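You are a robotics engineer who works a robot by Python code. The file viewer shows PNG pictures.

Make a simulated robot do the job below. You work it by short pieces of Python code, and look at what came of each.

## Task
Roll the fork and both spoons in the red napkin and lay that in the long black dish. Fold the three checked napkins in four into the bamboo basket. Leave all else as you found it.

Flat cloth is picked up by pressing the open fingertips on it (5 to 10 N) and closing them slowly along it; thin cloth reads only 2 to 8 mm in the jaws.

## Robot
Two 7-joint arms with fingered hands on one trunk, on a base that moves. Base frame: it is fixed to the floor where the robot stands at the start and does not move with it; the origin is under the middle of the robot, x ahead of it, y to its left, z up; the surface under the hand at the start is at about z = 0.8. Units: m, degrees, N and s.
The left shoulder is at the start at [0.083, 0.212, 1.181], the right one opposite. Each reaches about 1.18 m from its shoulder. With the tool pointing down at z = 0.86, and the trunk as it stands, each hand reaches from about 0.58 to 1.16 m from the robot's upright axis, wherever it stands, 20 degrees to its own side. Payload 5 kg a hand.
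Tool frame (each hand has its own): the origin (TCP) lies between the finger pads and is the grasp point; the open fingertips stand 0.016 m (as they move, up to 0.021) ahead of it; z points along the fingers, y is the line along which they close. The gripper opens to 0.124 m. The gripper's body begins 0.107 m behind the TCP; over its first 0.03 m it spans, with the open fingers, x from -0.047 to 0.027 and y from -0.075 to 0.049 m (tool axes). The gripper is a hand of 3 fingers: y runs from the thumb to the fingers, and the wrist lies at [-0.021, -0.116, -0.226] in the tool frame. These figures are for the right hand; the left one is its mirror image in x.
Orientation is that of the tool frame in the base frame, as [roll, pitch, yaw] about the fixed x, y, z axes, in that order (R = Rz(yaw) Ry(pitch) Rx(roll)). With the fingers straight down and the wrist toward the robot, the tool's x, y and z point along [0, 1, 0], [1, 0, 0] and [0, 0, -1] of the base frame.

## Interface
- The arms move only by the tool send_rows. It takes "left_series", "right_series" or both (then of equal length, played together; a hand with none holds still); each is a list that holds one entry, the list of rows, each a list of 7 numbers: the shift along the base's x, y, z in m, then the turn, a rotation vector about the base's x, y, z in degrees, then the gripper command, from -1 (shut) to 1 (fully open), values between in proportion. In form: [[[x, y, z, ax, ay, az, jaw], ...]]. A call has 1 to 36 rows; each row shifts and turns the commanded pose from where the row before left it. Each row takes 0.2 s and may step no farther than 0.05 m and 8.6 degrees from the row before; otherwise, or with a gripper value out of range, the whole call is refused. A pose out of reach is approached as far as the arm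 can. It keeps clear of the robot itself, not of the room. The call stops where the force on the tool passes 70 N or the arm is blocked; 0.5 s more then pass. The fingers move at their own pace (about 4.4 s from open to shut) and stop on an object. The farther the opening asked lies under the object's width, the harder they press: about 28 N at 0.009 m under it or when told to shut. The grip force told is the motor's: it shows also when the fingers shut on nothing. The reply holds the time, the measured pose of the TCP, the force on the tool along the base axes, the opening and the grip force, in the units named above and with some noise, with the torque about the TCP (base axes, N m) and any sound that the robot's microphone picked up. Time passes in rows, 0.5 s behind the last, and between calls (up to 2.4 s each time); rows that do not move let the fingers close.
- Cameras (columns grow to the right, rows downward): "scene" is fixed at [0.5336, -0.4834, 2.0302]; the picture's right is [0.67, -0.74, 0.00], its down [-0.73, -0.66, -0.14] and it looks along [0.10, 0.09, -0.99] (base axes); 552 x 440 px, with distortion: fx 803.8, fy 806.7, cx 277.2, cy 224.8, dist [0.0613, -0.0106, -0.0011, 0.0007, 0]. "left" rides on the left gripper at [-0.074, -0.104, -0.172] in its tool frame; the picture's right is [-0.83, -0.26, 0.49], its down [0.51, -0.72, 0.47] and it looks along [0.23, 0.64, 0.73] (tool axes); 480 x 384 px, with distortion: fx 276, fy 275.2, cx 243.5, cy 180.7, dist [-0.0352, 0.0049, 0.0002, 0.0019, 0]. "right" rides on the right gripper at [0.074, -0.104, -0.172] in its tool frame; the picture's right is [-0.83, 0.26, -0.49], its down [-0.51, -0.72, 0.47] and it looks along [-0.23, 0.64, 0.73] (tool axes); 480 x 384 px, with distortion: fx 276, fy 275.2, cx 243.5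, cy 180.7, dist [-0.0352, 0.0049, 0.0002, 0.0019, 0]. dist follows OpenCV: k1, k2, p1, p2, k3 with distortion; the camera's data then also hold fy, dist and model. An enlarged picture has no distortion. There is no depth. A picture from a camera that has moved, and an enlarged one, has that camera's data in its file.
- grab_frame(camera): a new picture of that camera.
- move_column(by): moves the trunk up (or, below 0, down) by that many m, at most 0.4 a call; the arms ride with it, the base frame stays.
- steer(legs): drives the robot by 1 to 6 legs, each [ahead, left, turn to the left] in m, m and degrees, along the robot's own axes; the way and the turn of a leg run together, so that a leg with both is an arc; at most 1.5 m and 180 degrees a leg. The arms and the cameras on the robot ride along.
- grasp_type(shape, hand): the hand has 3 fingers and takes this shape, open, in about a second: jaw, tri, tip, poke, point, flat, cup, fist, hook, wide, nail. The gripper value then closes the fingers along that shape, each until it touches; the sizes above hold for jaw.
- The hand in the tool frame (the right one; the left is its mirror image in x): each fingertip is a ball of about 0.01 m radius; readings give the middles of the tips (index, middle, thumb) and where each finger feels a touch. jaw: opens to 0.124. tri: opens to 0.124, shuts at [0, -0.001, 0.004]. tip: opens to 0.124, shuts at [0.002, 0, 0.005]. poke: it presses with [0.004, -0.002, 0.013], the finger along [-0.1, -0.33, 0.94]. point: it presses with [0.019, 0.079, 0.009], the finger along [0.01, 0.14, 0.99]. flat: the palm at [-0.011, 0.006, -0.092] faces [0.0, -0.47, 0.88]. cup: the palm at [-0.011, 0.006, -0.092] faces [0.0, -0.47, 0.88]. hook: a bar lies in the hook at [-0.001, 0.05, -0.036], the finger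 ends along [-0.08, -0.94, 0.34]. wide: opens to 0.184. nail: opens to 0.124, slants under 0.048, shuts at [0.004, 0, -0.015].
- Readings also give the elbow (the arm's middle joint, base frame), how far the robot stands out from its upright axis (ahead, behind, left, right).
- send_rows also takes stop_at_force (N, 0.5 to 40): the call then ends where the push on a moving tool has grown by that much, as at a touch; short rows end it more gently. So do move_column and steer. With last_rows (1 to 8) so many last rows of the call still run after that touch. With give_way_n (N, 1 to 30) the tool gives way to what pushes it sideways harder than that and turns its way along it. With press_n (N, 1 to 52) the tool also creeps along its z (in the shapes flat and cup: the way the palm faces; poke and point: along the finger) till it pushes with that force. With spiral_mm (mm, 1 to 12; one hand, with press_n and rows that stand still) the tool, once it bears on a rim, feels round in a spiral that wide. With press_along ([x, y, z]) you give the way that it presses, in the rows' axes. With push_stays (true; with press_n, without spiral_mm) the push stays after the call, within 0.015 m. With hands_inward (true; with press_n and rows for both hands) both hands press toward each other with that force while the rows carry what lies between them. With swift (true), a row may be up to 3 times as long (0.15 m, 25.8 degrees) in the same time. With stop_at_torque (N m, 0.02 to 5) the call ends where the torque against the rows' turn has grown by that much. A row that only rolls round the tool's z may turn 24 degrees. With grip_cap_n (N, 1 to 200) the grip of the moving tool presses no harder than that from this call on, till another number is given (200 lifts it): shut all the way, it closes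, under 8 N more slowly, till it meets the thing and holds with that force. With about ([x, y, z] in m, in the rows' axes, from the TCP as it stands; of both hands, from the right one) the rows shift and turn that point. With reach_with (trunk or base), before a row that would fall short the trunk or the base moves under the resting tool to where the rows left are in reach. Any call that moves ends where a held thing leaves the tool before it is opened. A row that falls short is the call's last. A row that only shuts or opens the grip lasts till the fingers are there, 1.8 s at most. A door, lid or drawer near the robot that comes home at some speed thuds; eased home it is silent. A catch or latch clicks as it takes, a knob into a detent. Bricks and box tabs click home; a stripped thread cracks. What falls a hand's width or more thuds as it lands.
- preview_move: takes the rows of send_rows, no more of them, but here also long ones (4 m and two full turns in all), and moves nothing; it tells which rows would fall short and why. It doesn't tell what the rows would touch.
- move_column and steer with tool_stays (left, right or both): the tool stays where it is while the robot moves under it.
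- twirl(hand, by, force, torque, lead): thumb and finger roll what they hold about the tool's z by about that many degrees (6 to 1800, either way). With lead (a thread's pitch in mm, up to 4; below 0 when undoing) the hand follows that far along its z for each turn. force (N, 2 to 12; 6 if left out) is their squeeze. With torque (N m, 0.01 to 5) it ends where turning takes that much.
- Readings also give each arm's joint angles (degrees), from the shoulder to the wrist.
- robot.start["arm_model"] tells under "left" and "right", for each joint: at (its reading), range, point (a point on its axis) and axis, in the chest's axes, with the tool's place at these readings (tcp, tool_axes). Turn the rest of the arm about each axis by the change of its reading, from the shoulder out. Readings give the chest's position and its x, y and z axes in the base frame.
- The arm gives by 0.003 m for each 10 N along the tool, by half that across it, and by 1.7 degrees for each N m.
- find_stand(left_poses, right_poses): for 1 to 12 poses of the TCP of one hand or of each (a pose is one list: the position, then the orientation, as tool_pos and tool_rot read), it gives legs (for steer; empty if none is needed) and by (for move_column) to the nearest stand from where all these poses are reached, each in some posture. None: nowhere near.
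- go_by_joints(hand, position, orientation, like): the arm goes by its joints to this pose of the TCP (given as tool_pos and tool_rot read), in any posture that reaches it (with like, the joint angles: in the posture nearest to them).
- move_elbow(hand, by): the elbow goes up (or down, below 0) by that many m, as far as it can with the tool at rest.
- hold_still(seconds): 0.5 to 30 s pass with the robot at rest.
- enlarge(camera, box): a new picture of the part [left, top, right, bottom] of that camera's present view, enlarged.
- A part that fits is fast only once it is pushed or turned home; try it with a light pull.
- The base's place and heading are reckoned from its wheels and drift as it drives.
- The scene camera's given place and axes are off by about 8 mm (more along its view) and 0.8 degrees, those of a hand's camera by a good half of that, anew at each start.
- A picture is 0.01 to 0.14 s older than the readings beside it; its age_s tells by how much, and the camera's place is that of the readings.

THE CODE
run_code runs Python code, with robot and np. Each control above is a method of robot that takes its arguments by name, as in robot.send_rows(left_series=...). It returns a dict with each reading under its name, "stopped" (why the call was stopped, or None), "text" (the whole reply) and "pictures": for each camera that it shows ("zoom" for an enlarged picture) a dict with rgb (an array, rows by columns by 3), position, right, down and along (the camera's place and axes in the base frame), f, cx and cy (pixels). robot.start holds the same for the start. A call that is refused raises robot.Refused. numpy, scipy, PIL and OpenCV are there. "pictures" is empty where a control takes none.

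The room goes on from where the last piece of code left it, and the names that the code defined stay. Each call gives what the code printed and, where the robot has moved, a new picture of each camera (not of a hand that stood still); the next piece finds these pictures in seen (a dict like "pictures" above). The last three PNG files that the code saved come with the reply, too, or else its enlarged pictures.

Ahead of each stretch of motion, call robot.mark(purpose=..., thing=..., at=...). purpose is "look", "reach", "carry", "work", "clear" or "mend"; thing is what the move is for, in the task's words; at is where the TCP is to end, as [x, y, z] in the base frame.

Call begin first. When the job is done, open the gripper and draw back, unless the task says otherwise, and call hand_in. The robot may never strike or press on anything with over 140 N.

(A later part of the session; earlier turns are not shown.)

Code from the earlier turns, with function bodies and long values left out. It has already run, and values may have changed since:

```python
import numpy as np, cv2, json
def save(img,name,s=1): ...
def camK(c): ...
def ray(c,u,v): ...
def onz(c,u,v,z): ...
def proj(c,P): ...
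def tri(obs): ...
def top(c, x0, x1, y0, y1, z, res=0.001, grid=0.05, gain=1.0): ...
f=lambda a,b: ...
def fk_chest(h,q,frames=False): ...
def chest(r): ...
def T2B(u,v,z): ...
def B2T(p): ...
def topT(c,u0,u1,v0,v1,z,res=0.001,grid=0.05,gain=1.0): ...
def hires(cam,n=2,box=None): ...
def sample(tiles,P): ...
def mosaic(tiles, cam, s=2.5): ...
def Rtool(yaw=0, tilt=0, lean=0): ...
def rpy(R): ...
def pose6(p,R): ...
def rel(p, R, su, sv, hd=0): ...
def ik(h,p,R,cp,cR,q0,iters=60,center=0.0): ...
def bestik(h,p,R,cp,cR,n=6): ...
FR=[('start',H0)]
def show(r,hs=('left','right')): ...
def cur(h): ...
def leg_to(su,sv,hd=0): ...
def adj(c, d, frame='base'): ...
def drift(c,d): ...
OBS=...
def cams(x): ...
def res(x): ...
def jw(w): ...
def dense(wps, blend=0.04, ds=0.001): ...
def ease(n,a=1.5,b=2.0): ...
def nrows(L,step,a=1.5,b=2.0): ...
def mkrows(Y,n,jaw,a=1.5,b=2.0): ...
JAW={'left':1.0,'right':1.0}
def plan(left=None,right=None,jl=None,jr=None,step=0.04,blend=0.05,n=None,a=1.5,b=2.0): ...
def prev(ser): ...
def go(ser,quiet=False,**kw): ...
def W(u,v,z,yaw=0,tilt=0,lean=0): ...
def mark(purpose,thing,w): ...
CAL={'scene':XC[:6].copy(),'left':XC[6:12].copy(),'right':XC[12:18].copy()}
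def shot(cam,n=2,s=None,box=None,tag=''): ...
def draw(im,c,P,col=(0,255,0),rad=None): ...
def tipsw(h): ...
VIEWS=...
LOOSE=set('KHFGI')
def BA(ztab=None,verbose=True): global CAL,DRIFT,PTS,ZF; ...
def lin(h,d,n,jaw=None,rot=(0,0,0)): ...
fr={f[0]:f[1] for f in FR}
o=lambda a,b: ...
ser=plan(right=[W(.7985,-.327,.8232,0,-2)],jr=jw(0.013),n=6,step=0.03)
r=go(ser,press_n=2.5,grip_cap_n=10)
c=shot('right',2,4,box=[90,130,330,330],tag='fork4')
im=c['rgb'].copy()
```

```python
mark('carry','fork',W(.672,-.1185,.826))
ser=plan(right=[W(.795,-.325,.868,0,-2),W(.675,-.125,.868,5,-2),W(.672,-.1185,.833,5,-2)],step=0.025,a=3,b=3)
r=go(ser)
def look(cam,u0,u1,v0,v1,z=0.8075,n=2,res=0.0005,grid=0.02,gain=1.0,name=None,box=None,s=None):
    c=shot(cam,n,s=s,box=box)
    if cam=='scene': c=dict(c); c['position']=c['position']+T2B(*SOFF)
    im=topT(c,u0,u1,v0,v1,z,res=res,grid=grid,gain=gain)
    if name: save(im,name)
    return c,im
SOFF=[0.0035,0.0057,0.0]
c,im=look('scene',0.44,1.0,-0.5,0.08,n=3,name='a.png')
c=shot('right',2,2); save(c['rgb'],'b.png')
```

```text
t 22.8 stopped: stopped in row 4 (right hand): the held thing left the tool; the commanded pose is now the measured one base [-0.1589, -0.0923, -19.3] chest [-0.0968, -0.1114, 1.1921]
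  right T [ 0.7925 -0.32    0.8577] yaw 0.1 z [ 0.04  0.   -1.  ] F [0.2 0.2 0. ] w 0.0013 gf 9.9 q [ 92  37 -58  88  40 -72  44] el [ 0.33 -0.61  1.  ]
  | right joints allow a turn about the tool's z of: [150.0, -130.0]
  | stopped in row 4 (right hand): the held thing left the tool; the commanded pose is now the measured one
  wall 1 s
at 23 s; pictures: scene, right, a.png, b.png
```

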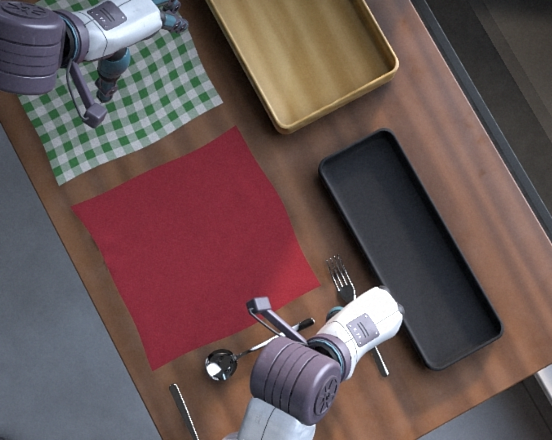

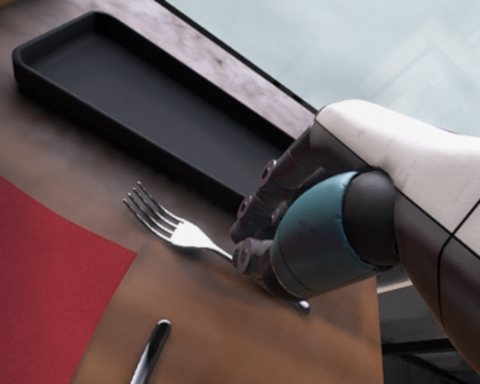

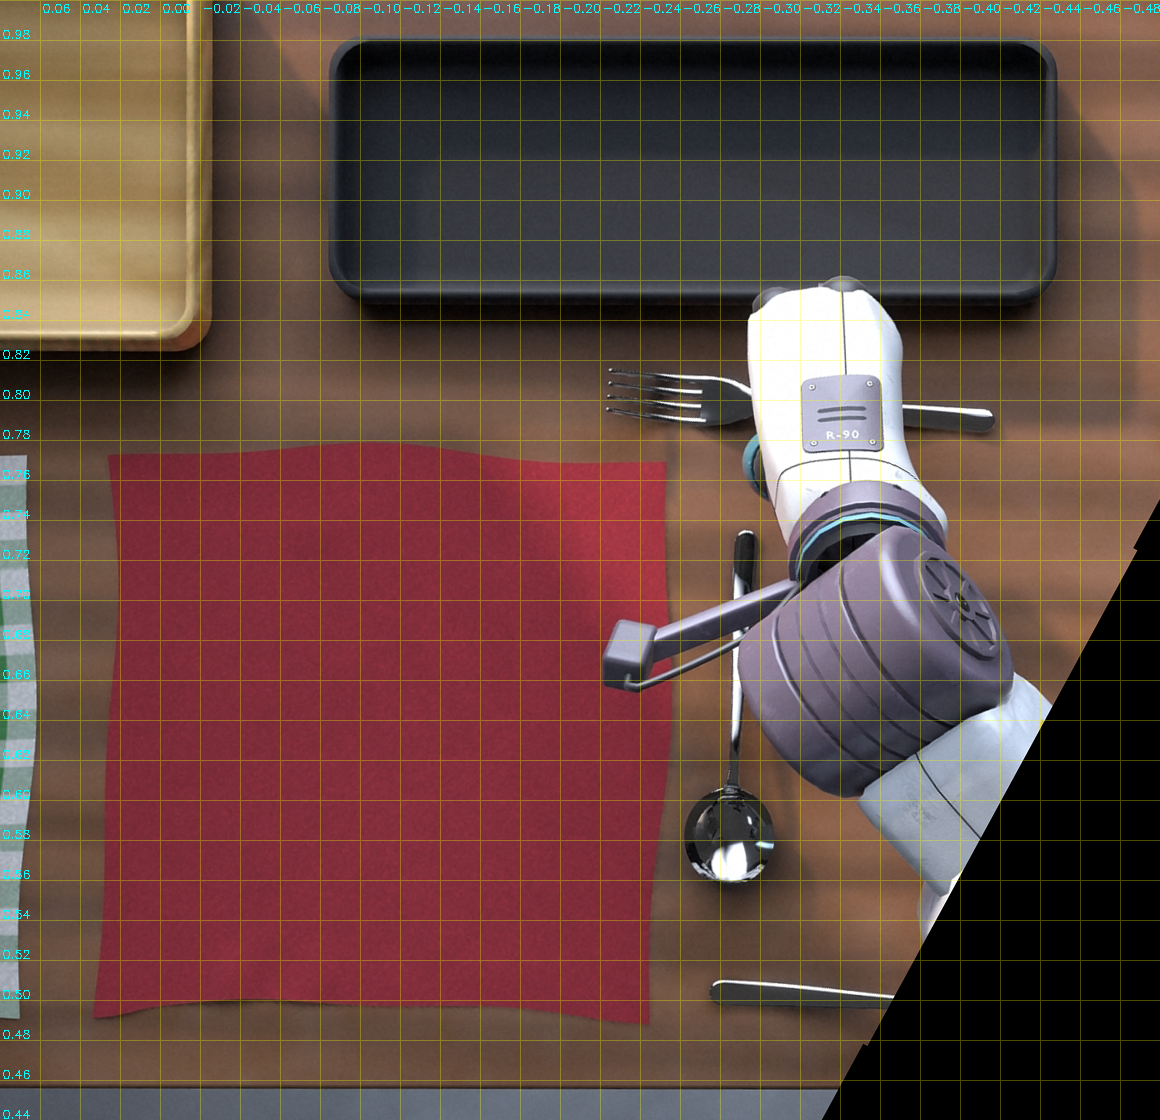

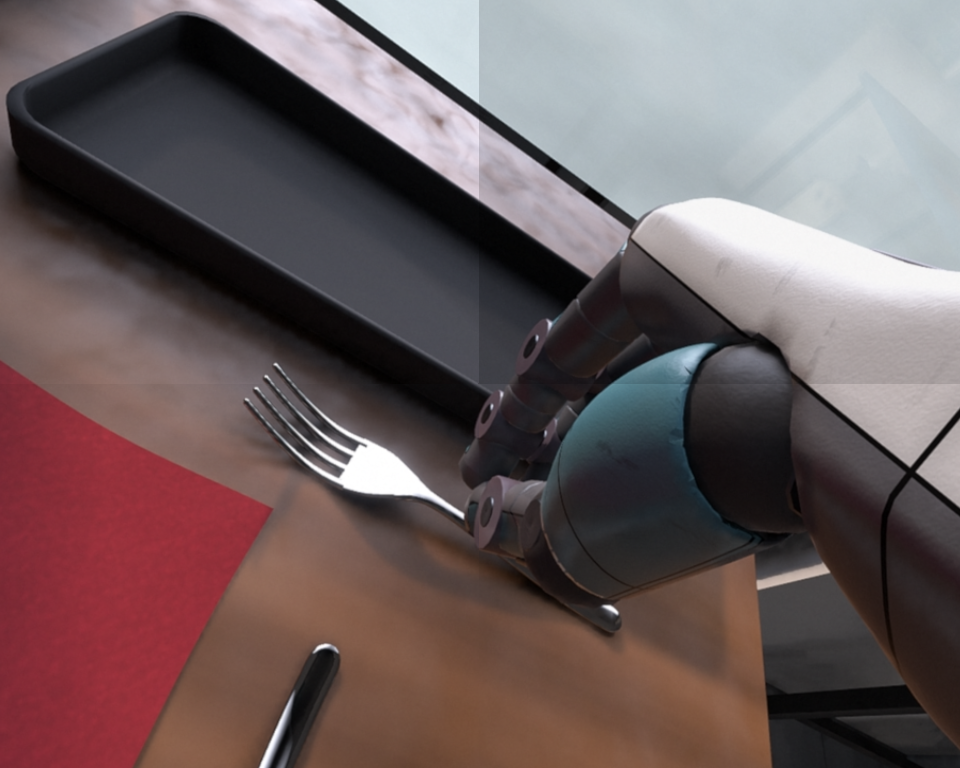

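```python
mark('mend','fork',W(.797,-.325,.82))
r=show(robot.grasp_type(shape='nail',hand='right'),['right']); print(r['right_fingertips'])
r=go(plan(right=[W(.796,-.327,.848,-4.5,0)],jr=jw(0.02),n=19))
print(r['right_fingertips'],[B2T(t).round(4) for t in tipsw('right')])
c=shot('right',2,4,box=[90,130,330,330],tag='fork5')
im=c['rgb'].copy()
for t in tipsw('right'): draw(im,c,t,rad=0.01)
for v,z in ((-.31,.8155),(-.335,.814),(-.355,.812),(-.41,.81)): draw(im,c,T2B(.797+(v+.325)*0.078,v,z),(255,0,0))
save(im[520:1320,360:1320],'a.png')
z=robot.enlarge(camera='scene',box=[290,250,450,380])['pictures']['zoom']; save(z['rgb'],'b.png',1.5)
```

```text
t 23.7 stopped: None base [-0.1589, -0.0923, -19.3] chest [-0.0966, -0.1118, 1.1921]
  right T [ 0.7927 -0.3203  0.8575] yaw 0.1 z [ 0.03  0.   -1.  ] F [-0.2  0.   0.1] w 0.1107 gf 0.0 q [ 92  37 -58  88  40 -72  44] el [ 0.33 -0.61  1.  ]
[[0.0004, 0.0702, 0.0028], [-0.0127, -0.0041, -0.0559], [-0.0006, -0.0675, 0.0034]]
t 27.8 stopped: None base [-0.1589, -0.0923, -19.3] chest [-0.0966, -0.1118, 1.1921]
  right T [ 0.7965 -0.3265  0.8472] yaw -4.4 z [ 0.  0. -1.] F [0.  0.2 0. ] w 0.0198 gf 0.1 q [ 92  36 -58  86  39 -75  47] el [ 0.33 -0.6   1.  ]
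  | right joints allow a turn about the tool's z of: [130.0, -120.0]
  wall 3 s
[[0.0048, 0.0206, -0.0151], [-0.0135, -0.0041, -0.0567], [0.0029, -0.0212, -0.0177]] [array([ 0.8173, -0.3233,  0.8624]), array([ 0.7911, -0.3398,  0.9038]), array([ 0.7755, -0.322 ,  0.8648])]
at 28 s; pictures: scene, right, a.png, b.png
```

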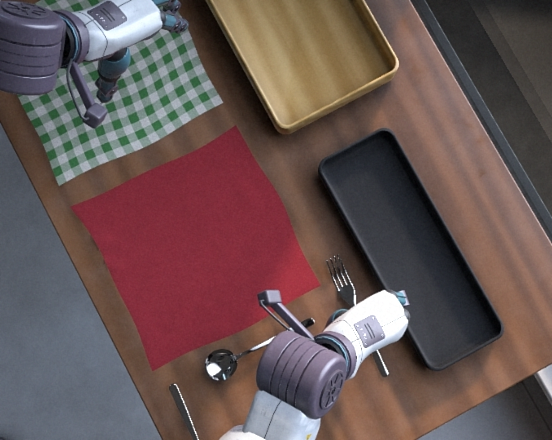

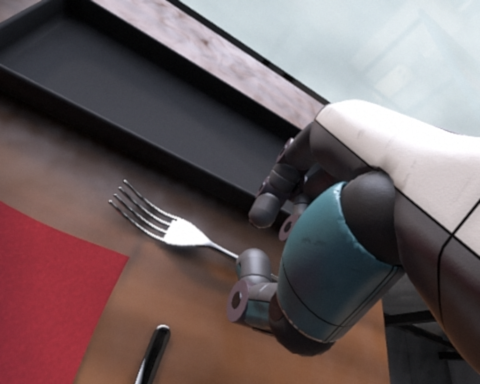

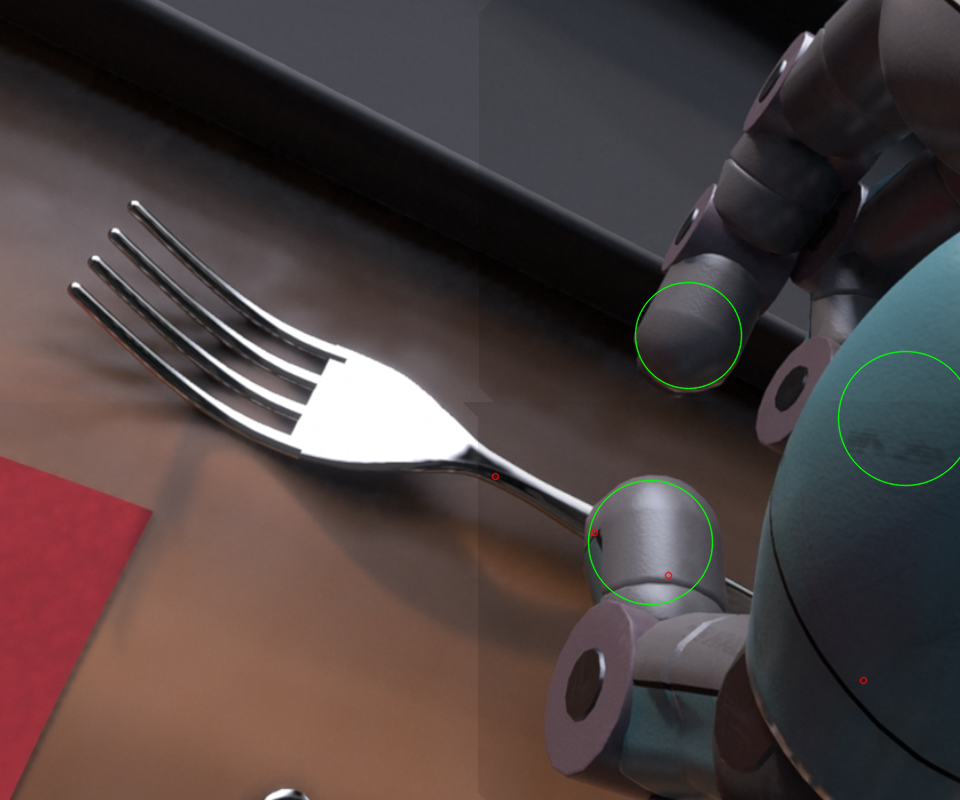

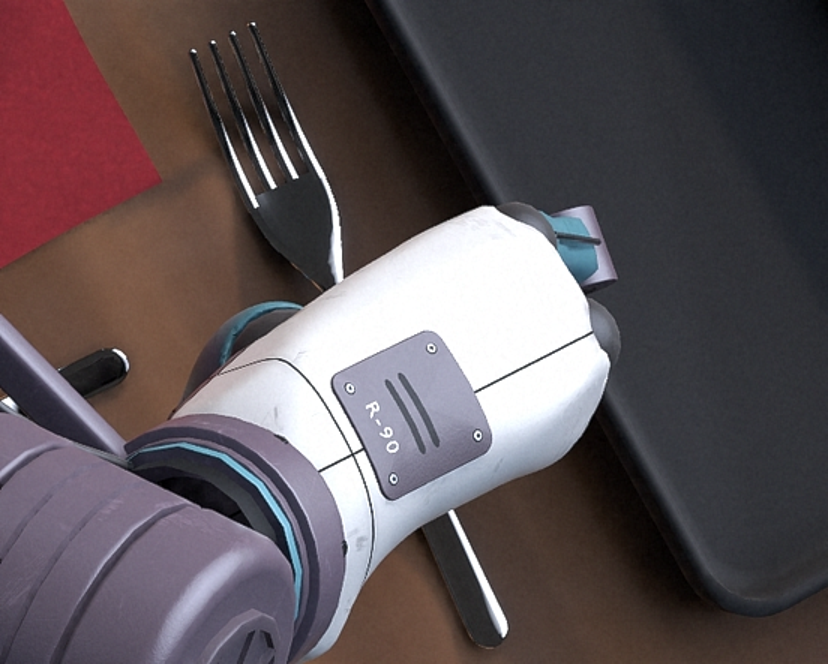

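```python
def ontoolx(c,h,uv,x):
    p,R=cur(h); a,d=ray(c,*uv); a=R.T@(a-p); d=R.T@d; return a+d*(x-a[0])/d[0]
for nm,uv in (('DIP',(687,225)),('PIP',(772,80)),('thumb IP',(585,685)),('mid',(792,390))):
    print(nm,[ontoolx(c,'right',o(*uv),x).round(4) for x in ((0.014,0.016,0.018) if nm!='mid' else (-0.003,0,))])
for uv in (o(475,455),o(580,515)):
    p,d=ray(c,*uv); pt=B2T(p);dt=B2T(d)
    print([ (pt+dt*(z-pt[2])/dt[2]).round(4) for z in (0.814,0.816)])
print(B2T(onz(c,*o(151,511),0.807)), B2T(onz(c,*o(400,130),0.833)))
```

```text
DIP [array([ 0.014 ,  0.0379, -0.0219]), array([ 0.016 ,  0.0336, -0.0266]), array([ 0.018 ,  0.0293, -0.0313])]
PIP [array([ 0.014 ,  0.0631, -0.0419]), array([ 0.016,  0.058, -0.046]), array([ 0.018 ,  0.0529, -0.0501])]
thumb IP [array([ 0.014 , -0.0508, -0.0322]), array([ 0.016 , -0.0522, -0.0366]), array([ 0.018 , -0.0537, -0.041 ])]
mid [array([-0.003 ,  0.0014, -0.0416]), array([ 0.    , -0.0023, -0.0464])]
[array([ 0.8014, -0.3052,  0.814 ]), array([ 0.8005, -0.3046,  0.816 ])]
[array([ 0.7984, -0.331 ,  0.814 ]), array([ 0.7974, -0.3301,  0.816 ])]
[ 0.77045517 -0.25250892  0.807     ] [ 0.85309419 -0.26311921  0.833     ]
at 28 s; pictures: none, as the robot has not moved
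```

```python
ser=plan(right=[W(.7985,-.329,.8115,-4.5,-3)],jr=jw(0.0165),n=7,step=0.03,a=0,b=0)
ser['right_series'][0]+=lin('right',(-0.005,0,-0.006),3,jw(0.0165))+lin('right',(0,0,-0.009),5,jw(0.0165))
r=go(ser,stop_at_force=2.5)
print(r['right_fingertips'],[B2T(t).round(4) for t in tipsw('right')])
c=shot('right',2,4,box=[90,130,330,330],tag='fork6')
save(c['rgb'][520:1320,360:1320],'a.png')
```

```text
t 31.5 stopped: stopped in row 15 (right hand): the force on the tool changed by as much as was asked; the commanded pose now lies on the row's line, as far along as the tool got base [-0.1589, -0.0923, -19.3] chest [-0.0967, -0.1117, 1.1923]
  right T [ 0.7938 -0.328   0.7994] yaw -4.5 z [ 0.05 -0.01 -1.  ] F [0.2 0.2 0.6] w 0.0163 gf 0.1 q [ 89  36 -60  86  34 -70  49] el [ 0.32 -0.61  0.98]
  | right_touch: [[0.0101, 0.0125, -0.0061], -, -]
  | right joints allow a turn about the tool's z of: [140.0, -130.0]
  | stopped in row 15 (right hand): the force on the tool changed by as much as was asked; the commanded pose now lies on the row's line, as far along as the tool got
  wall 3 s
[[0.005, 0.0184, -0.0149], [-0.0135, -0.0041, -0.0567], [0.0034, -0.0195, -0.0158]] [array([ 0.8119, -0.3244,  0.8151]), array([ 0.7861, -0.3407,  0.8559]), array([ 0.7739, -0.323 ,  0.8142])]
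at 32 s; pictures: scene, right, a.png
```

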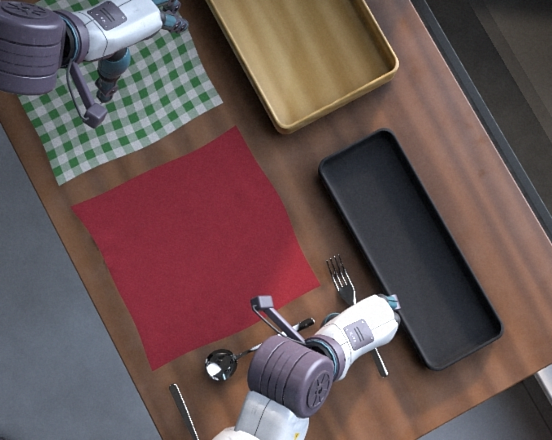

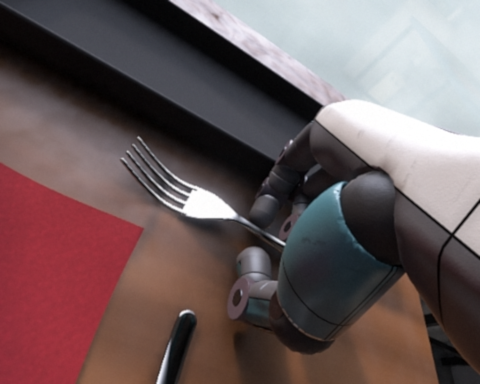

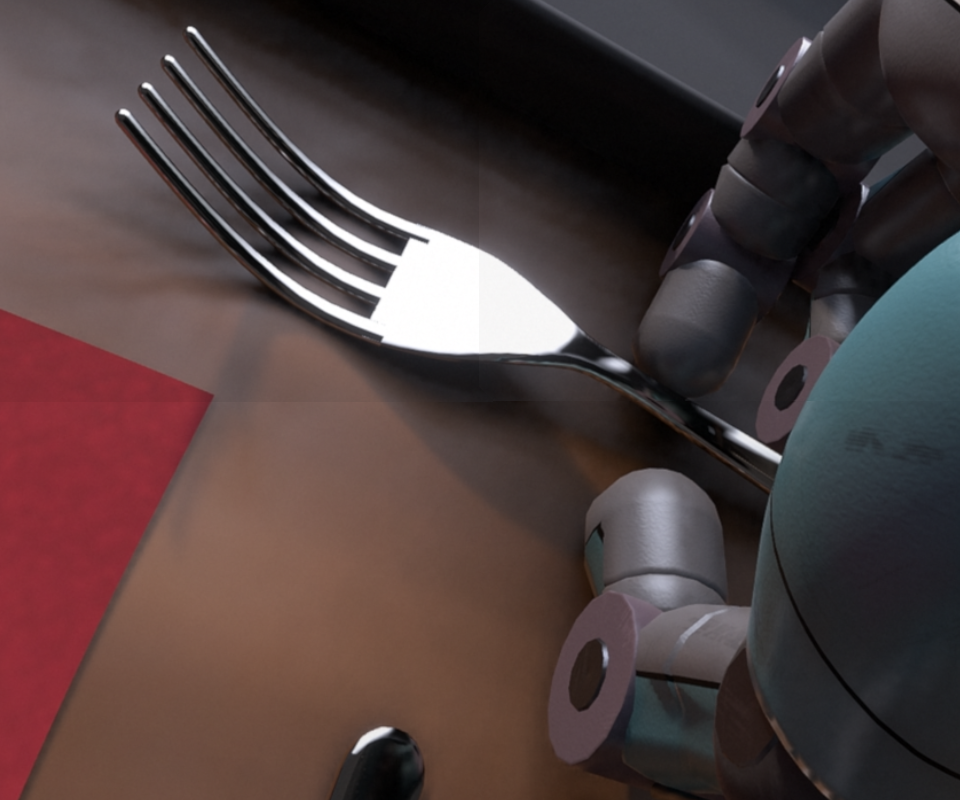

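```python
r=go({'right_series':[lin('right',(0,0,0),5,-1.0)]},press_n=3,grip_cap_n=6)
print(r['right_fingertips'])
mark('carry','fork',W(.672,-.1185,.805))
r=go({'right_series':[lin('right',(-0.002,0,0.032),4)]})
c=shot('right',2,4,box=[90,130,330,330],tag='fork7')
save(c['rgb'][400:1320,360:1420],'a.png')
```

```text
t 33.6 stopped: None base [-0.1589, -0.0923, -19.3] chest [-0.0969, -0.1116, 1.1923]
  right T [ 0.7941 -0.3281  0.7986] yaw -4.5 z [ 0.05 -0.01 -1.  ] F [0.1 0.3 2.8] w 0.0032 gf 5.5 q [ 89  36 -60  86  34 -70  49] el [ 0.32 -0.61  0.98]
  | right_touch: [[0.0074, 0.0025, -0.013], -, [0.0032, -0.004, -0.0142]]
  | right joints allow a turn about the tool's z of: [140.0, -130.0]
  wall 3 s
[[0.006, 0.0096, -0.0146], [-0.0138, -0.0023, -0.0712], [0.0032, -0.0125, -0.0175]]
t 34.9 stopped: None base [-0.1589, -0.0923, -19.3] chest [-0.0967, -0.1117, 1.1923]
  right T [ 0.7915 -0.3279  0.8291] yaw -4.4 z [ 0.05 -0.01 -1.  ] F [-0.   0.3 -0.2] w 0.0013 gf 6.4 q [ 90  37 -58  88  35 -73  49] el [ 0.32 -0.61  0.99]
  | right_touch: [[0.004, 0.002, -0.0085], -, [0.0039, -0.0049, -0.0072]]
  | right joints allow a turn about the tool's z of: [140.0, -140.0]
  wall 2 s
at 35 s; pictures: scene, right, a.png
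```

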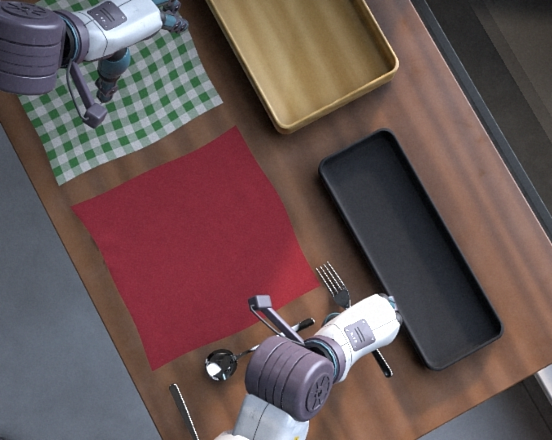

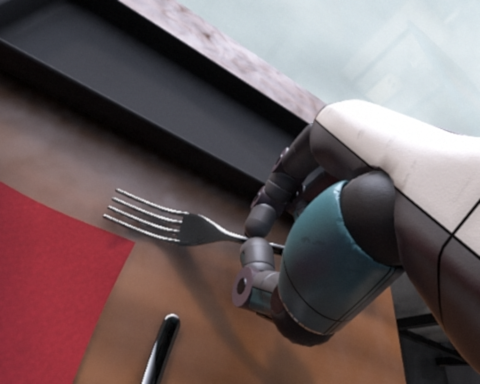

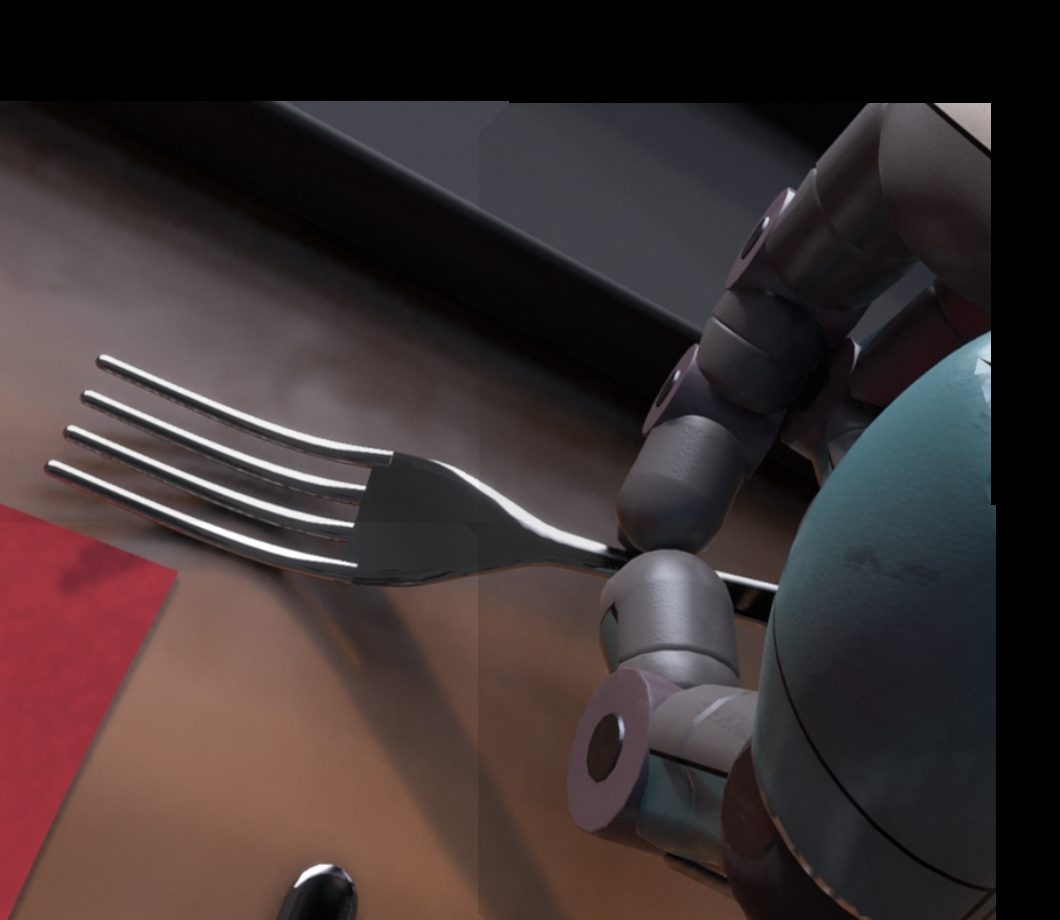

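```python
def sc(box,s=1.6,name=None):
    z=robot.enlarge(camera='scene',box=box)['pictures']['zoom']; z=adj(z,CAL['scene'],'cam'); z['position']=z['position']+T2B(*SOFF)
    z=dict(z); z['rgb']=cv2.resize(z['rgb'],None,fx=s,fy=s,interpolation=cv2.INTER_CUBIC); z['f']*=s; z['cx']=(z['cx']+.5)*s-.5; z['cy']=(z['cy']+.5)*s-.5
    if name: save(z['rgb'],name)
    return z
zs=sc([280,250,440,385],2,'a.png'); cF=c
```

```text
at 35 s; pictures: a.png
```

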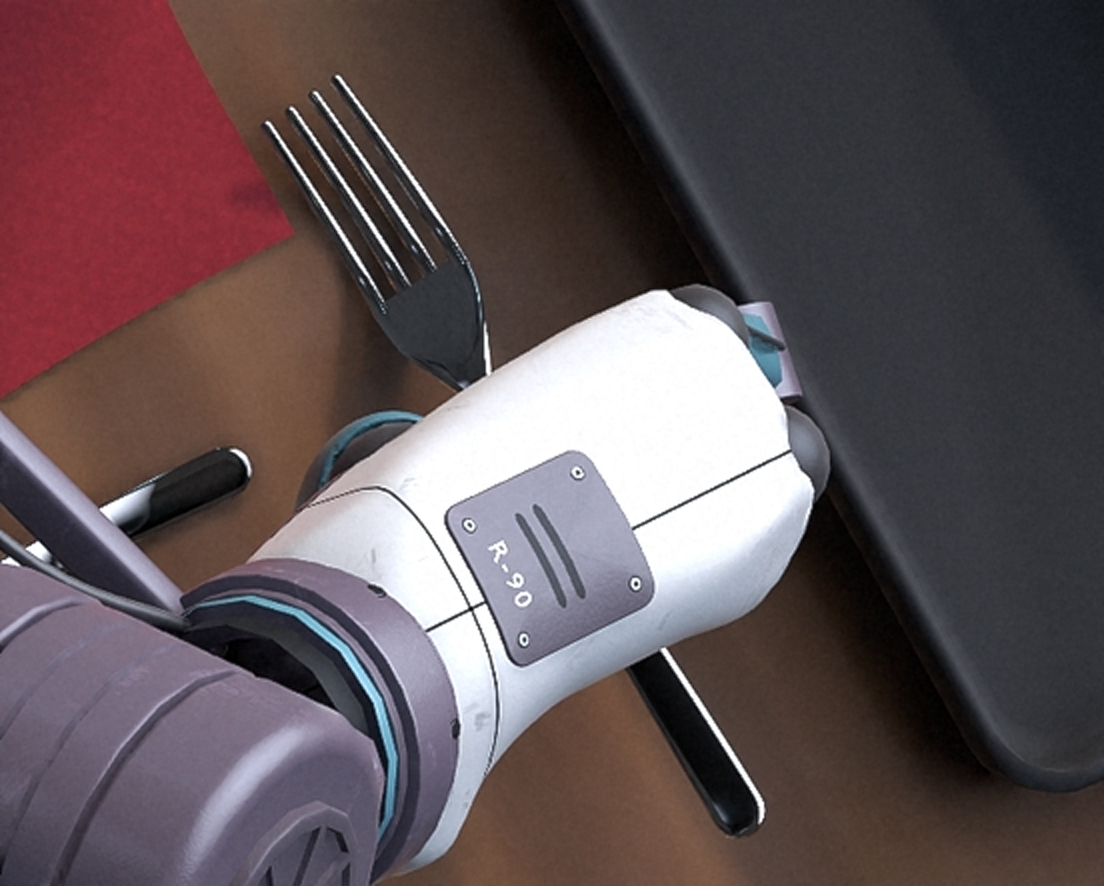

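```python
o2=lambda a,b:(a+360,b+400)
for nm,a,b in (('near tip',(267,124),(50,466)),('far tip',(337,78),(102,360)),('near root',(386,312),(357,570)),('far root',(461,262),(392,457)),('corner',(294,235),(178,573))):
    X,e=tri([(zs,*a),(cF,*o2(*b))]); print(nm,B2T(X).round(4),np.round(e,4))
for z in (0.84,0.86,0.88): print(B2T(onz(zs,748,832,z)).round(4))
```

```text
near tip [ 0.775  -0.228   0.8159] [0.0004 0.0004]
far tip [ 0.7938 -0.2266  0.8198] [0.0004 0.0004]
near root [ 0.7779 -0.2788  0.8182] [0.0001 0.0001]
far root [ 0.7979 -0.2769  0.8233] [0.0001 0.0001]
corner [ 0.7687 -0.2531  0.8108] [0.0004 0.0004]
[ 0.7907 -0.4164  0.84  ]
[ 0.7887 -0.414   0.86  ]
[ 0.7866 -0.4116  0.88  ]
at 35 s; pictures: none, as the robot has not moved
```

```python
ser=plan(right=[W(.785,-.322,.855,-4.5,-3),W(.678,-.125,.855,-6,-3),W(.675,-.1205,.832,-6,-3)],step=0.022,a=3,b=3)
r=go(ser)
c,im=look('scene',0.44,0.86,-0.36,0.08,n=2,box=[40,100,400,420],s=3,name='a.png')
c=shot('right',2,2); save(c['rgb'],'b.png')
```

```text
t 38.5 stopped: None base [-0.1589, -0.0923, -19.3] chest [-0.0967, -0.1118, 1.1923]
  right T [ 0.6745 -0.1211  0.8324] yaw -6.0 z [ 0.05 -0.01 -1.  ] F [-0.1  0.2  0. ] w 0.0 gf 5.9 q [ 88  24 -64 102  24 -91  68] el [ 0.35 -0.51  0.95]
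  | right_touch: [[0.0037, 0.0018, -0.0084], -, [0.0043, -0.0048, -0.0059]]
  | right joints allow a turn about the tool's z of: [100.0, -230.0]
  wall 5 s
at 39 s; pictures: scene, right, a.png, b.png
```

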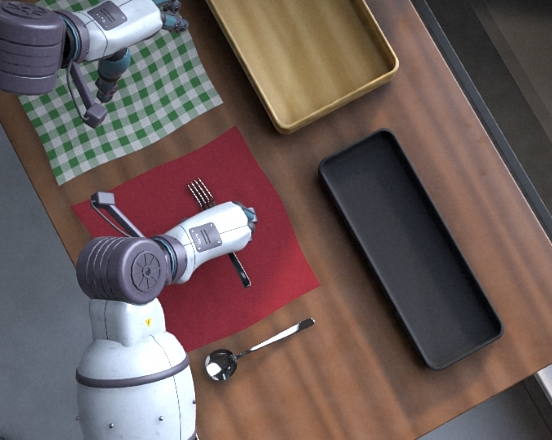

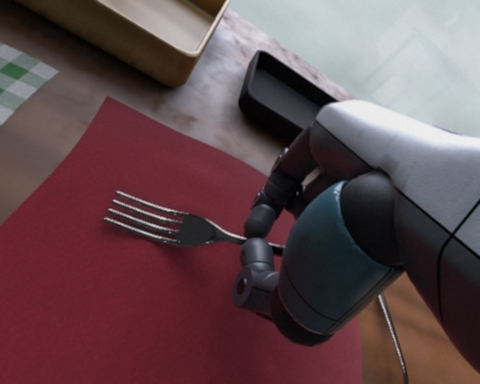

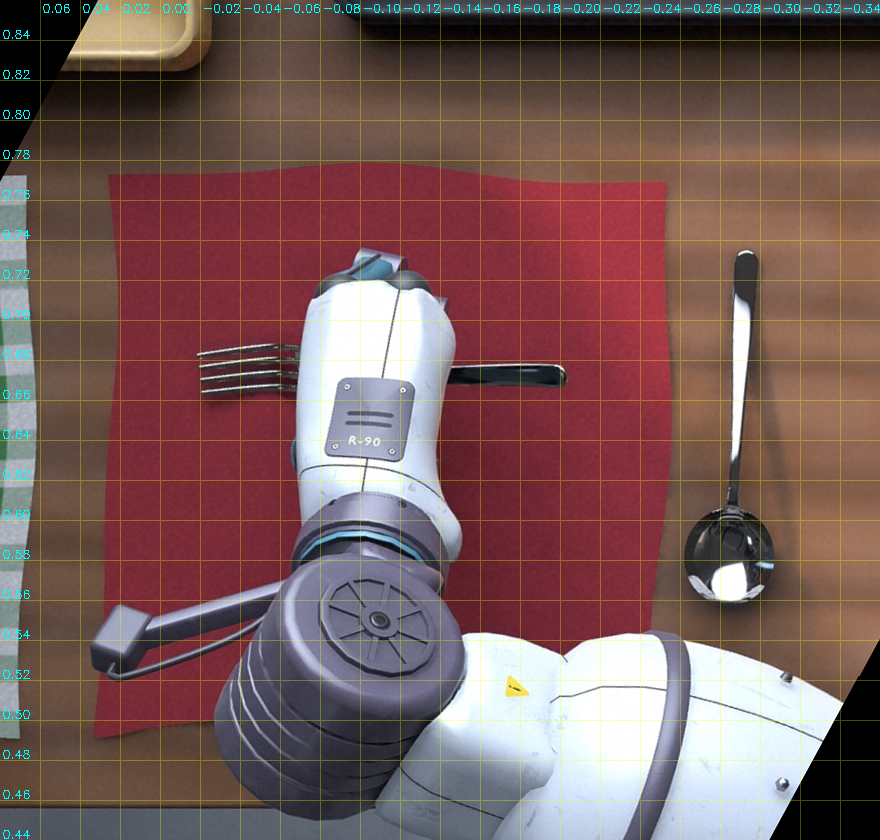

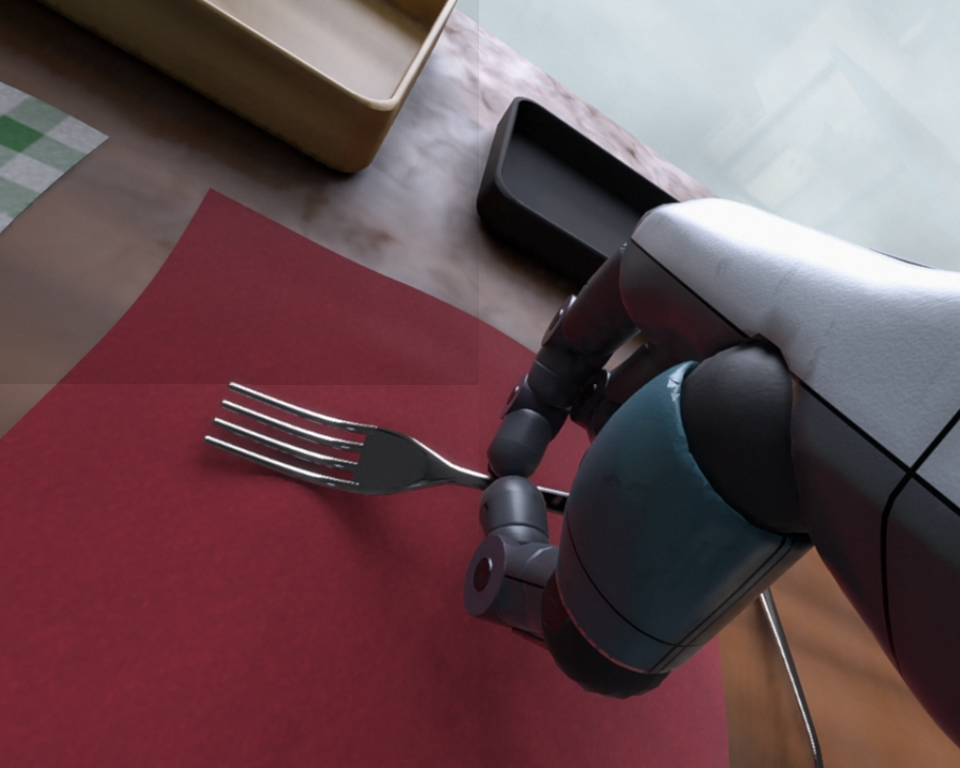

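```python
r=go({'right_series':[lin('right',(0,0,-0.0235),5)]})
mark('clear','fork',W(.675,-.135,.86))
rows=lin('right',(0,0,0),1,jw(0.018))+plan(right=[W(.675,-.123,.845,-6,-3),W(.672,-.14,.868,2,0)],jr=jw(0.03),step=0.025,blend=0.03)['right_series'][0]
r=go({'right_series':[rows]})
mark('reach','round spoon',W(.631,-.288,.826))
r=show(robot.grasp_type(shape='jaw',hand='right'),['right']); JAW['right']=1.0
ser=plan(right=[W(.64,-.27,.885,75),W(.631,-.288,.862,86.2)],jr=jw(0.028),step=0.035,n=17)
prev(ser)
c,im=look('scene',0.44,0.86,-0.36,0.08,n=2,box=[40,100,400,420],s=3,name='a.png')
```

```text
t 39.9 stopped: None base [-0.1589, -0.0923, -19.3] chest [-0.0968, -0.1118, 1.1925]
  right T [ 0.675 -0.121  0.809] yaw -6.0 z [ 0.05 -0.   -1.  ] F [0.  0.  1.1] w 0.0 gf 5.0 q [ 87  24 -65 101  23 -89  68] el [ 0.34 -0.52  0.94]
  | right_touch: [[0.0041, 0.0023, -0.0077], -, [0.0006, -0.0033, -0.0079]]
  | right joints allow a turn about the tool's z of: [40.0, -230.0]
  wall 5 s
t 42.8 stopped: None base [-0.1589, -0.0923, -19.3] chest [-0.0966, -0.1117, 1.1916]
  right T [ 0.672  -0.1398  0.8672] yaw 1.8 z [-0. -0. -1.] F [-0.1  0.3  0.1] w 0.0291 gf 0.0 q [ 91  27 -62 103  33 -89  59] el [ 0.35 -0.54  0.97]
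  | right joints allow a turn about the tool's z of: [110.0, -220.0]
  wall 3 s
t 43.7 stopped: None base [-0.1589, -0.0923, -19.3] chest [-0.0965, -0.1118, 1.1916]
  right T [ 0.6722 -0.14    0.8669] yaw 1.7 z [-0. -0. -1.] F [0.  0.2 0. ] w 0.1123 gf 0.1 q [ 91  27 -62 103  33 -89  59] el [ 0.35 -0.54  0.97]
preview [17] every row is in reach
right fingertips at the last pose, as now bent (base frame): [[0.519, -0.412, 0.859], [0.542, -0.422, 0.858], [0.471, -0.548, 0.861]]
at 44 s; pictures: scene, right, a.png
```

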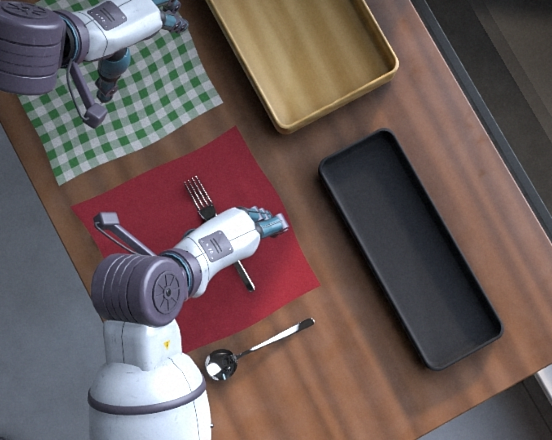

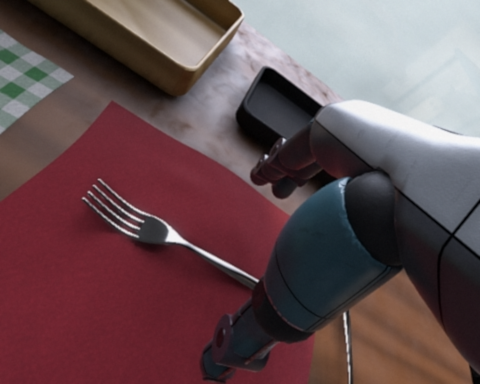

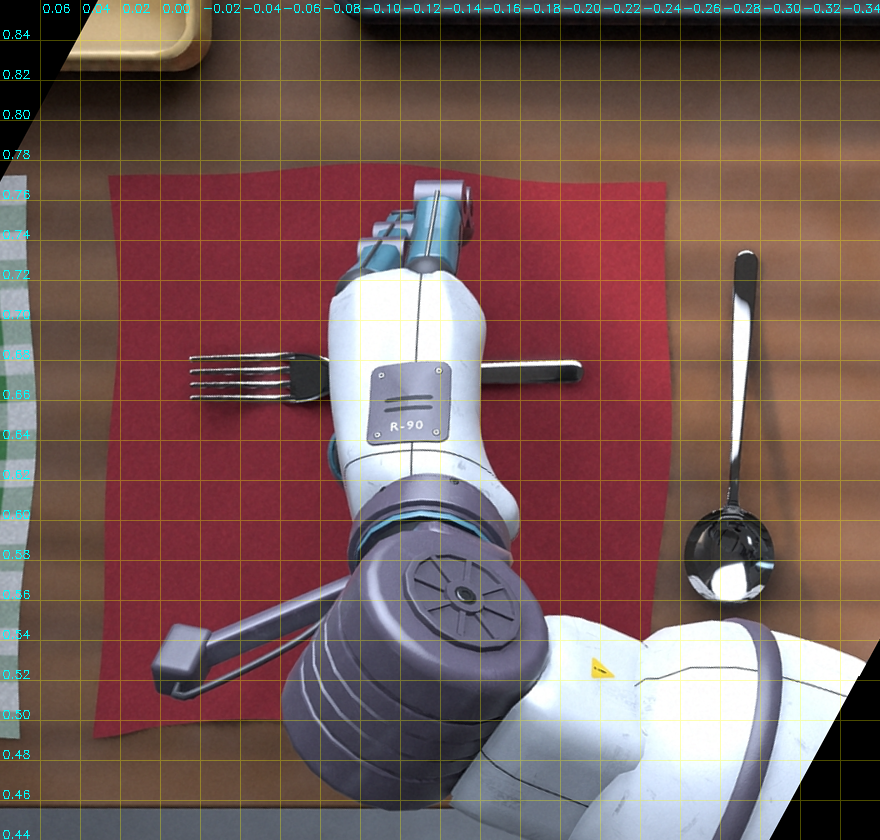

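```python
r=go(ser)
c=shot('right',2,4,box=[60,100,340,340],tag='sp1')
im=c['rgb'].copy()
for t in tipsw('right'): draw(im,c,t,rad=0.01)
for u,z in ((.607,.8197),(.622,.8235),(.64,.822),(.665,.817)): draw(im,c,T2B(u,-.2858-(u-.607)*0.066,z),(255,0,0))
save(im[400:1360,240:1360],'a.png')
zs=sc([150,280,350,440],2,'b.png')
```

```text
t 47.8 stopped: None base [-0.1589, -0.0923, -19.3] chest [-0.0967, -0.1118, 1.1922]
  right T [ 0.6304 -0.2886  0.8634] yaw 86.3 z [ 0.01  0.   -1.  ] F [-0.2  0.2  0.1] w 0.0304 gf 0.1 q [ 90  44 -56  93  95 -75 -47] el [ 0.29 -0.66  1.01]
  | right joints allow a turn about the tool's z of: [190.0, -140.0]
  wall 3 s
at 48 s; pictures: scene, right, a.png, b.png
```

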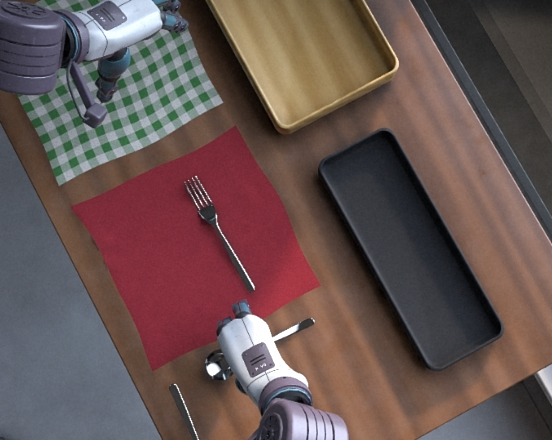

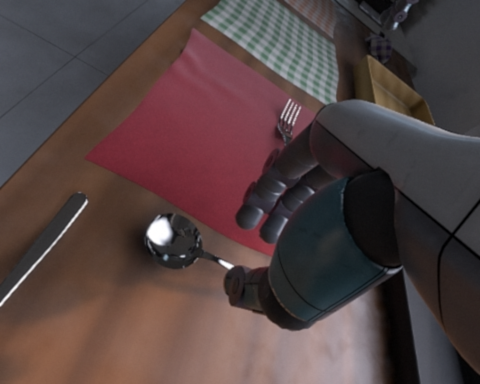

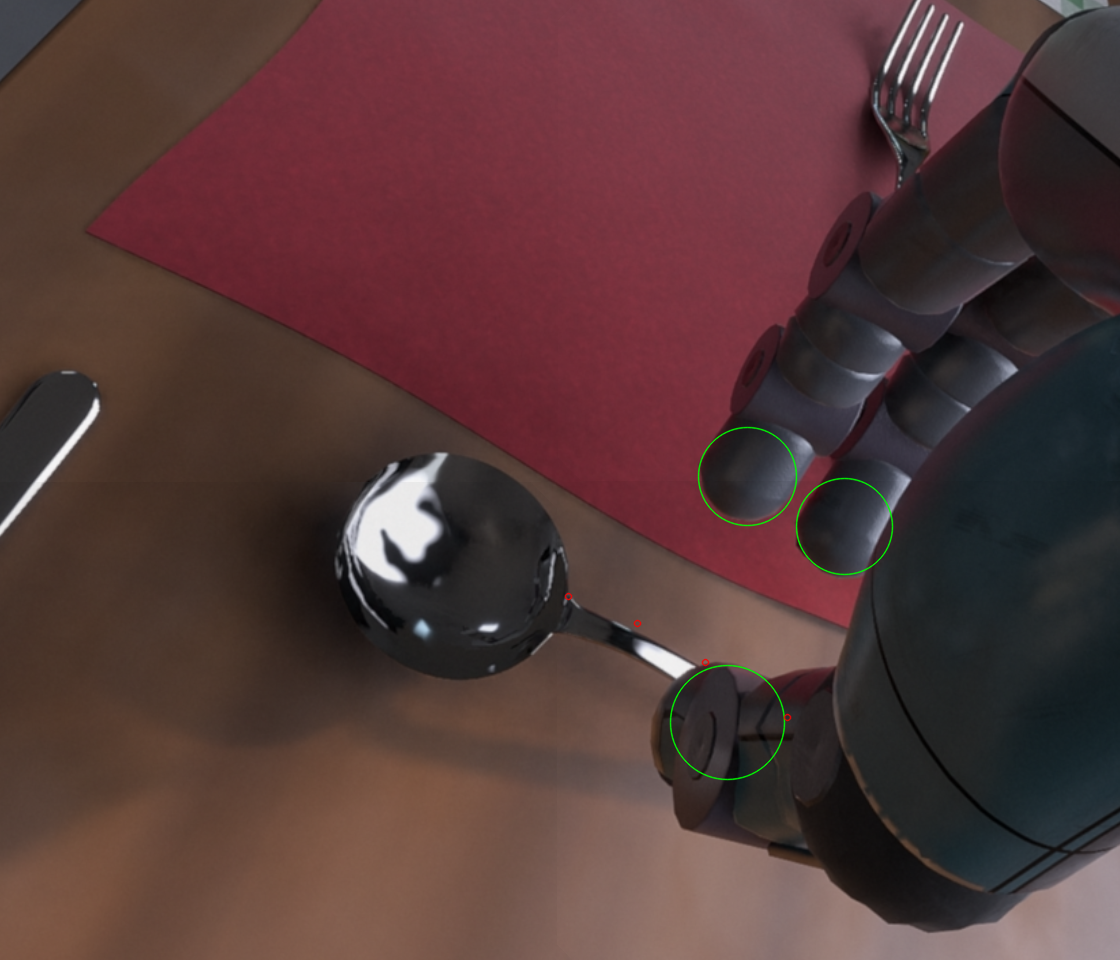

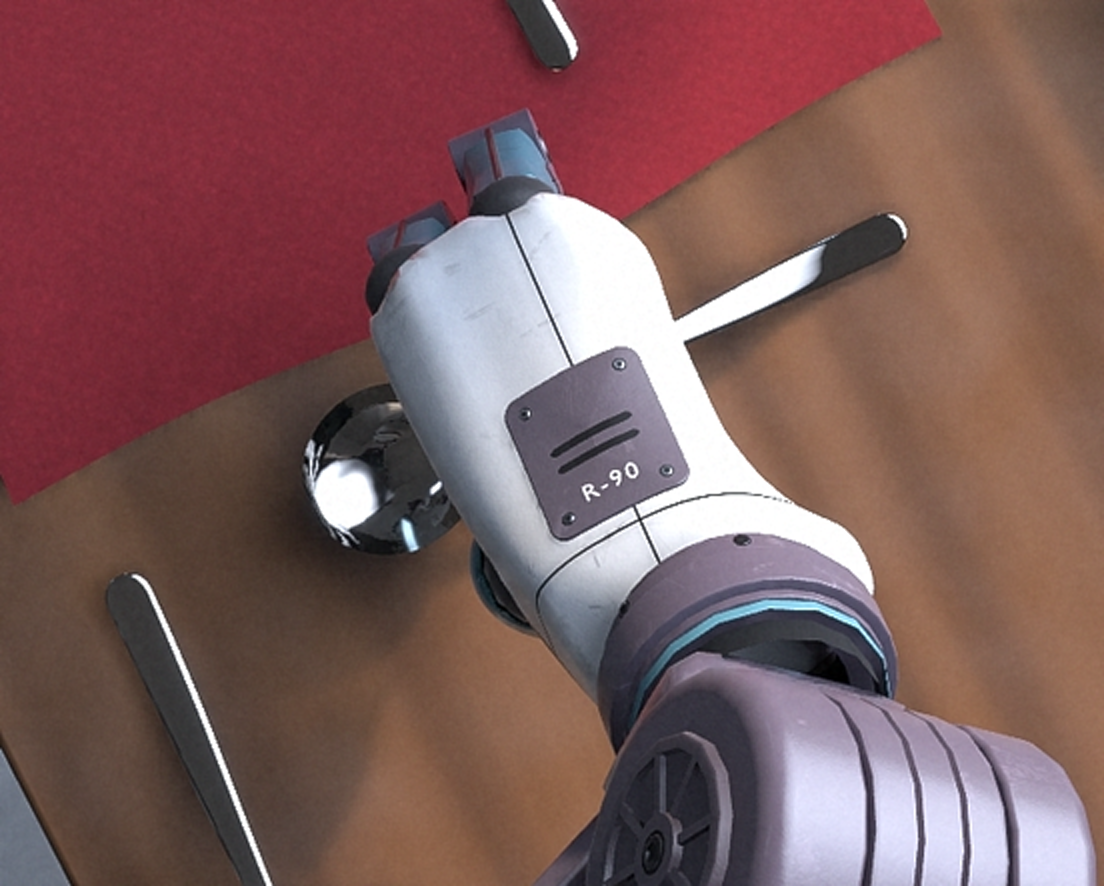

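```python
o3=lambda a,b:(a+240,b+400)
VIEWS['R5']=('right',FR[-1][1]['right'],1)
OBS['D']['R5']=o3(87,232); OBS['H']['R5']=o3(562,613); OBS['I']['R5']=o3(83,372)
BA(0.8075)
c=adj(VIEWS['R5'][1],CAL['right'],'cam')
print('D',B2T(onz(c,*o3(87,232),0.8075)))
for uv in (o3(562,613),o3(625,639),o3(685,668),o3(345,535)):
    print([B2T(onz(c,*uv,z)).round(4) for z in (0.818,0.821,0.824)])
z=robot.enlarge(camera='right',box=[280,0,440,128])['pictures']['zoom']; save(np.clip(z['rgb']*1.8,0,255),'a.png',2); ZFAR=adj(z,CAL['right'],'cam')
```

```text
cost 16.60008433284767 z 0.8063582965165216 drift [[-0.0034 -0.0016 -0.0025]]
scene [ 0.0026  0.0019  0.0065 -0.0103  0.0102 -0.0016]
left [ 0.001  -0.0021  0.0047 -0.0012 -0.0027 -0.0065]
right [-0.0014 -0.0064  0.0064  0.002   0.0021  0.003 ]
L0 [0.0005 0.0019 0.0011] [ 0.0005 -0.0012  0.0023]
R0 [-0.0003 -0.001  -0.0001] [-0.0006  0.0002 -0.0027]
R1 [0.0008 0.0002 0.0003] [ 0.0002 -0.001   0.0002]
R2 [-0.0007 -0.0007 -0.0007] [-0.0003  0.0008  0.0008]
R3 [-0.0015 -0.0008  0.0016] [-0.0004  0.0005 -0.0005]
R4 [ 0.0004 -0.0004 -0.001 ] [ 0.0001  0.0002 -0.0003]
R5 [0.0005 0.0012 0.0002] [ 0.0006 -0.0003  0.    ]
A [0.7704 0.0202 0.8063]
B [0.7696 0.0611 0.8063]
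C [ 0.7672 -0.2588  0.8063]
D [ 0.4851 -0.2512  0.8063]
E1 [ 0.791  -0.2306  0.8253]
E4 [ 0.8101 -0.231   0.826 ]
F [ 0.7328 -0.2997  0.8064]
G [ 0.8004 -0.4238  0.8087]
H [ 0.6045 -0.2916  0.8195]
I [ 0.5017 -0.2818  0.811 ]
K1 [ 0.8288 -0.0269  0.8459]
K2 [ 1.0237 -0.0267  0.8476]
N [ 0.8017 -0.3112  0.8154]
D [ 0.4883438  -0.24952836  0.8075    ]
[array([ 0.6078, -0.2883,  0.818 ]), array([ 0.607 , -0.2896,  0.821 ]), array([ 0.6061, -0.2909,  0.824 ])]
[array([ 0.6228, -0.288 ,  0.818 ]), array([ 0.6217, -0.2893,  0.821 ]), array([ 0.6207, -0.2906,  0.824 ])]
[array([ 0.6379, -0.2885,  0.818 ]), array([ 0.6366, -0.2898,  0.821 ]), array([ 0.6353, -0.2911,  0.824 ])]
[array([ 0.5612, -0.2914,  0.818 ]), array([ 0.561 , -0.2927,  0.821 ]), array([ 0.5608, -0.2939,  0.824 ])]
at 48 s; pictures: a.png
```

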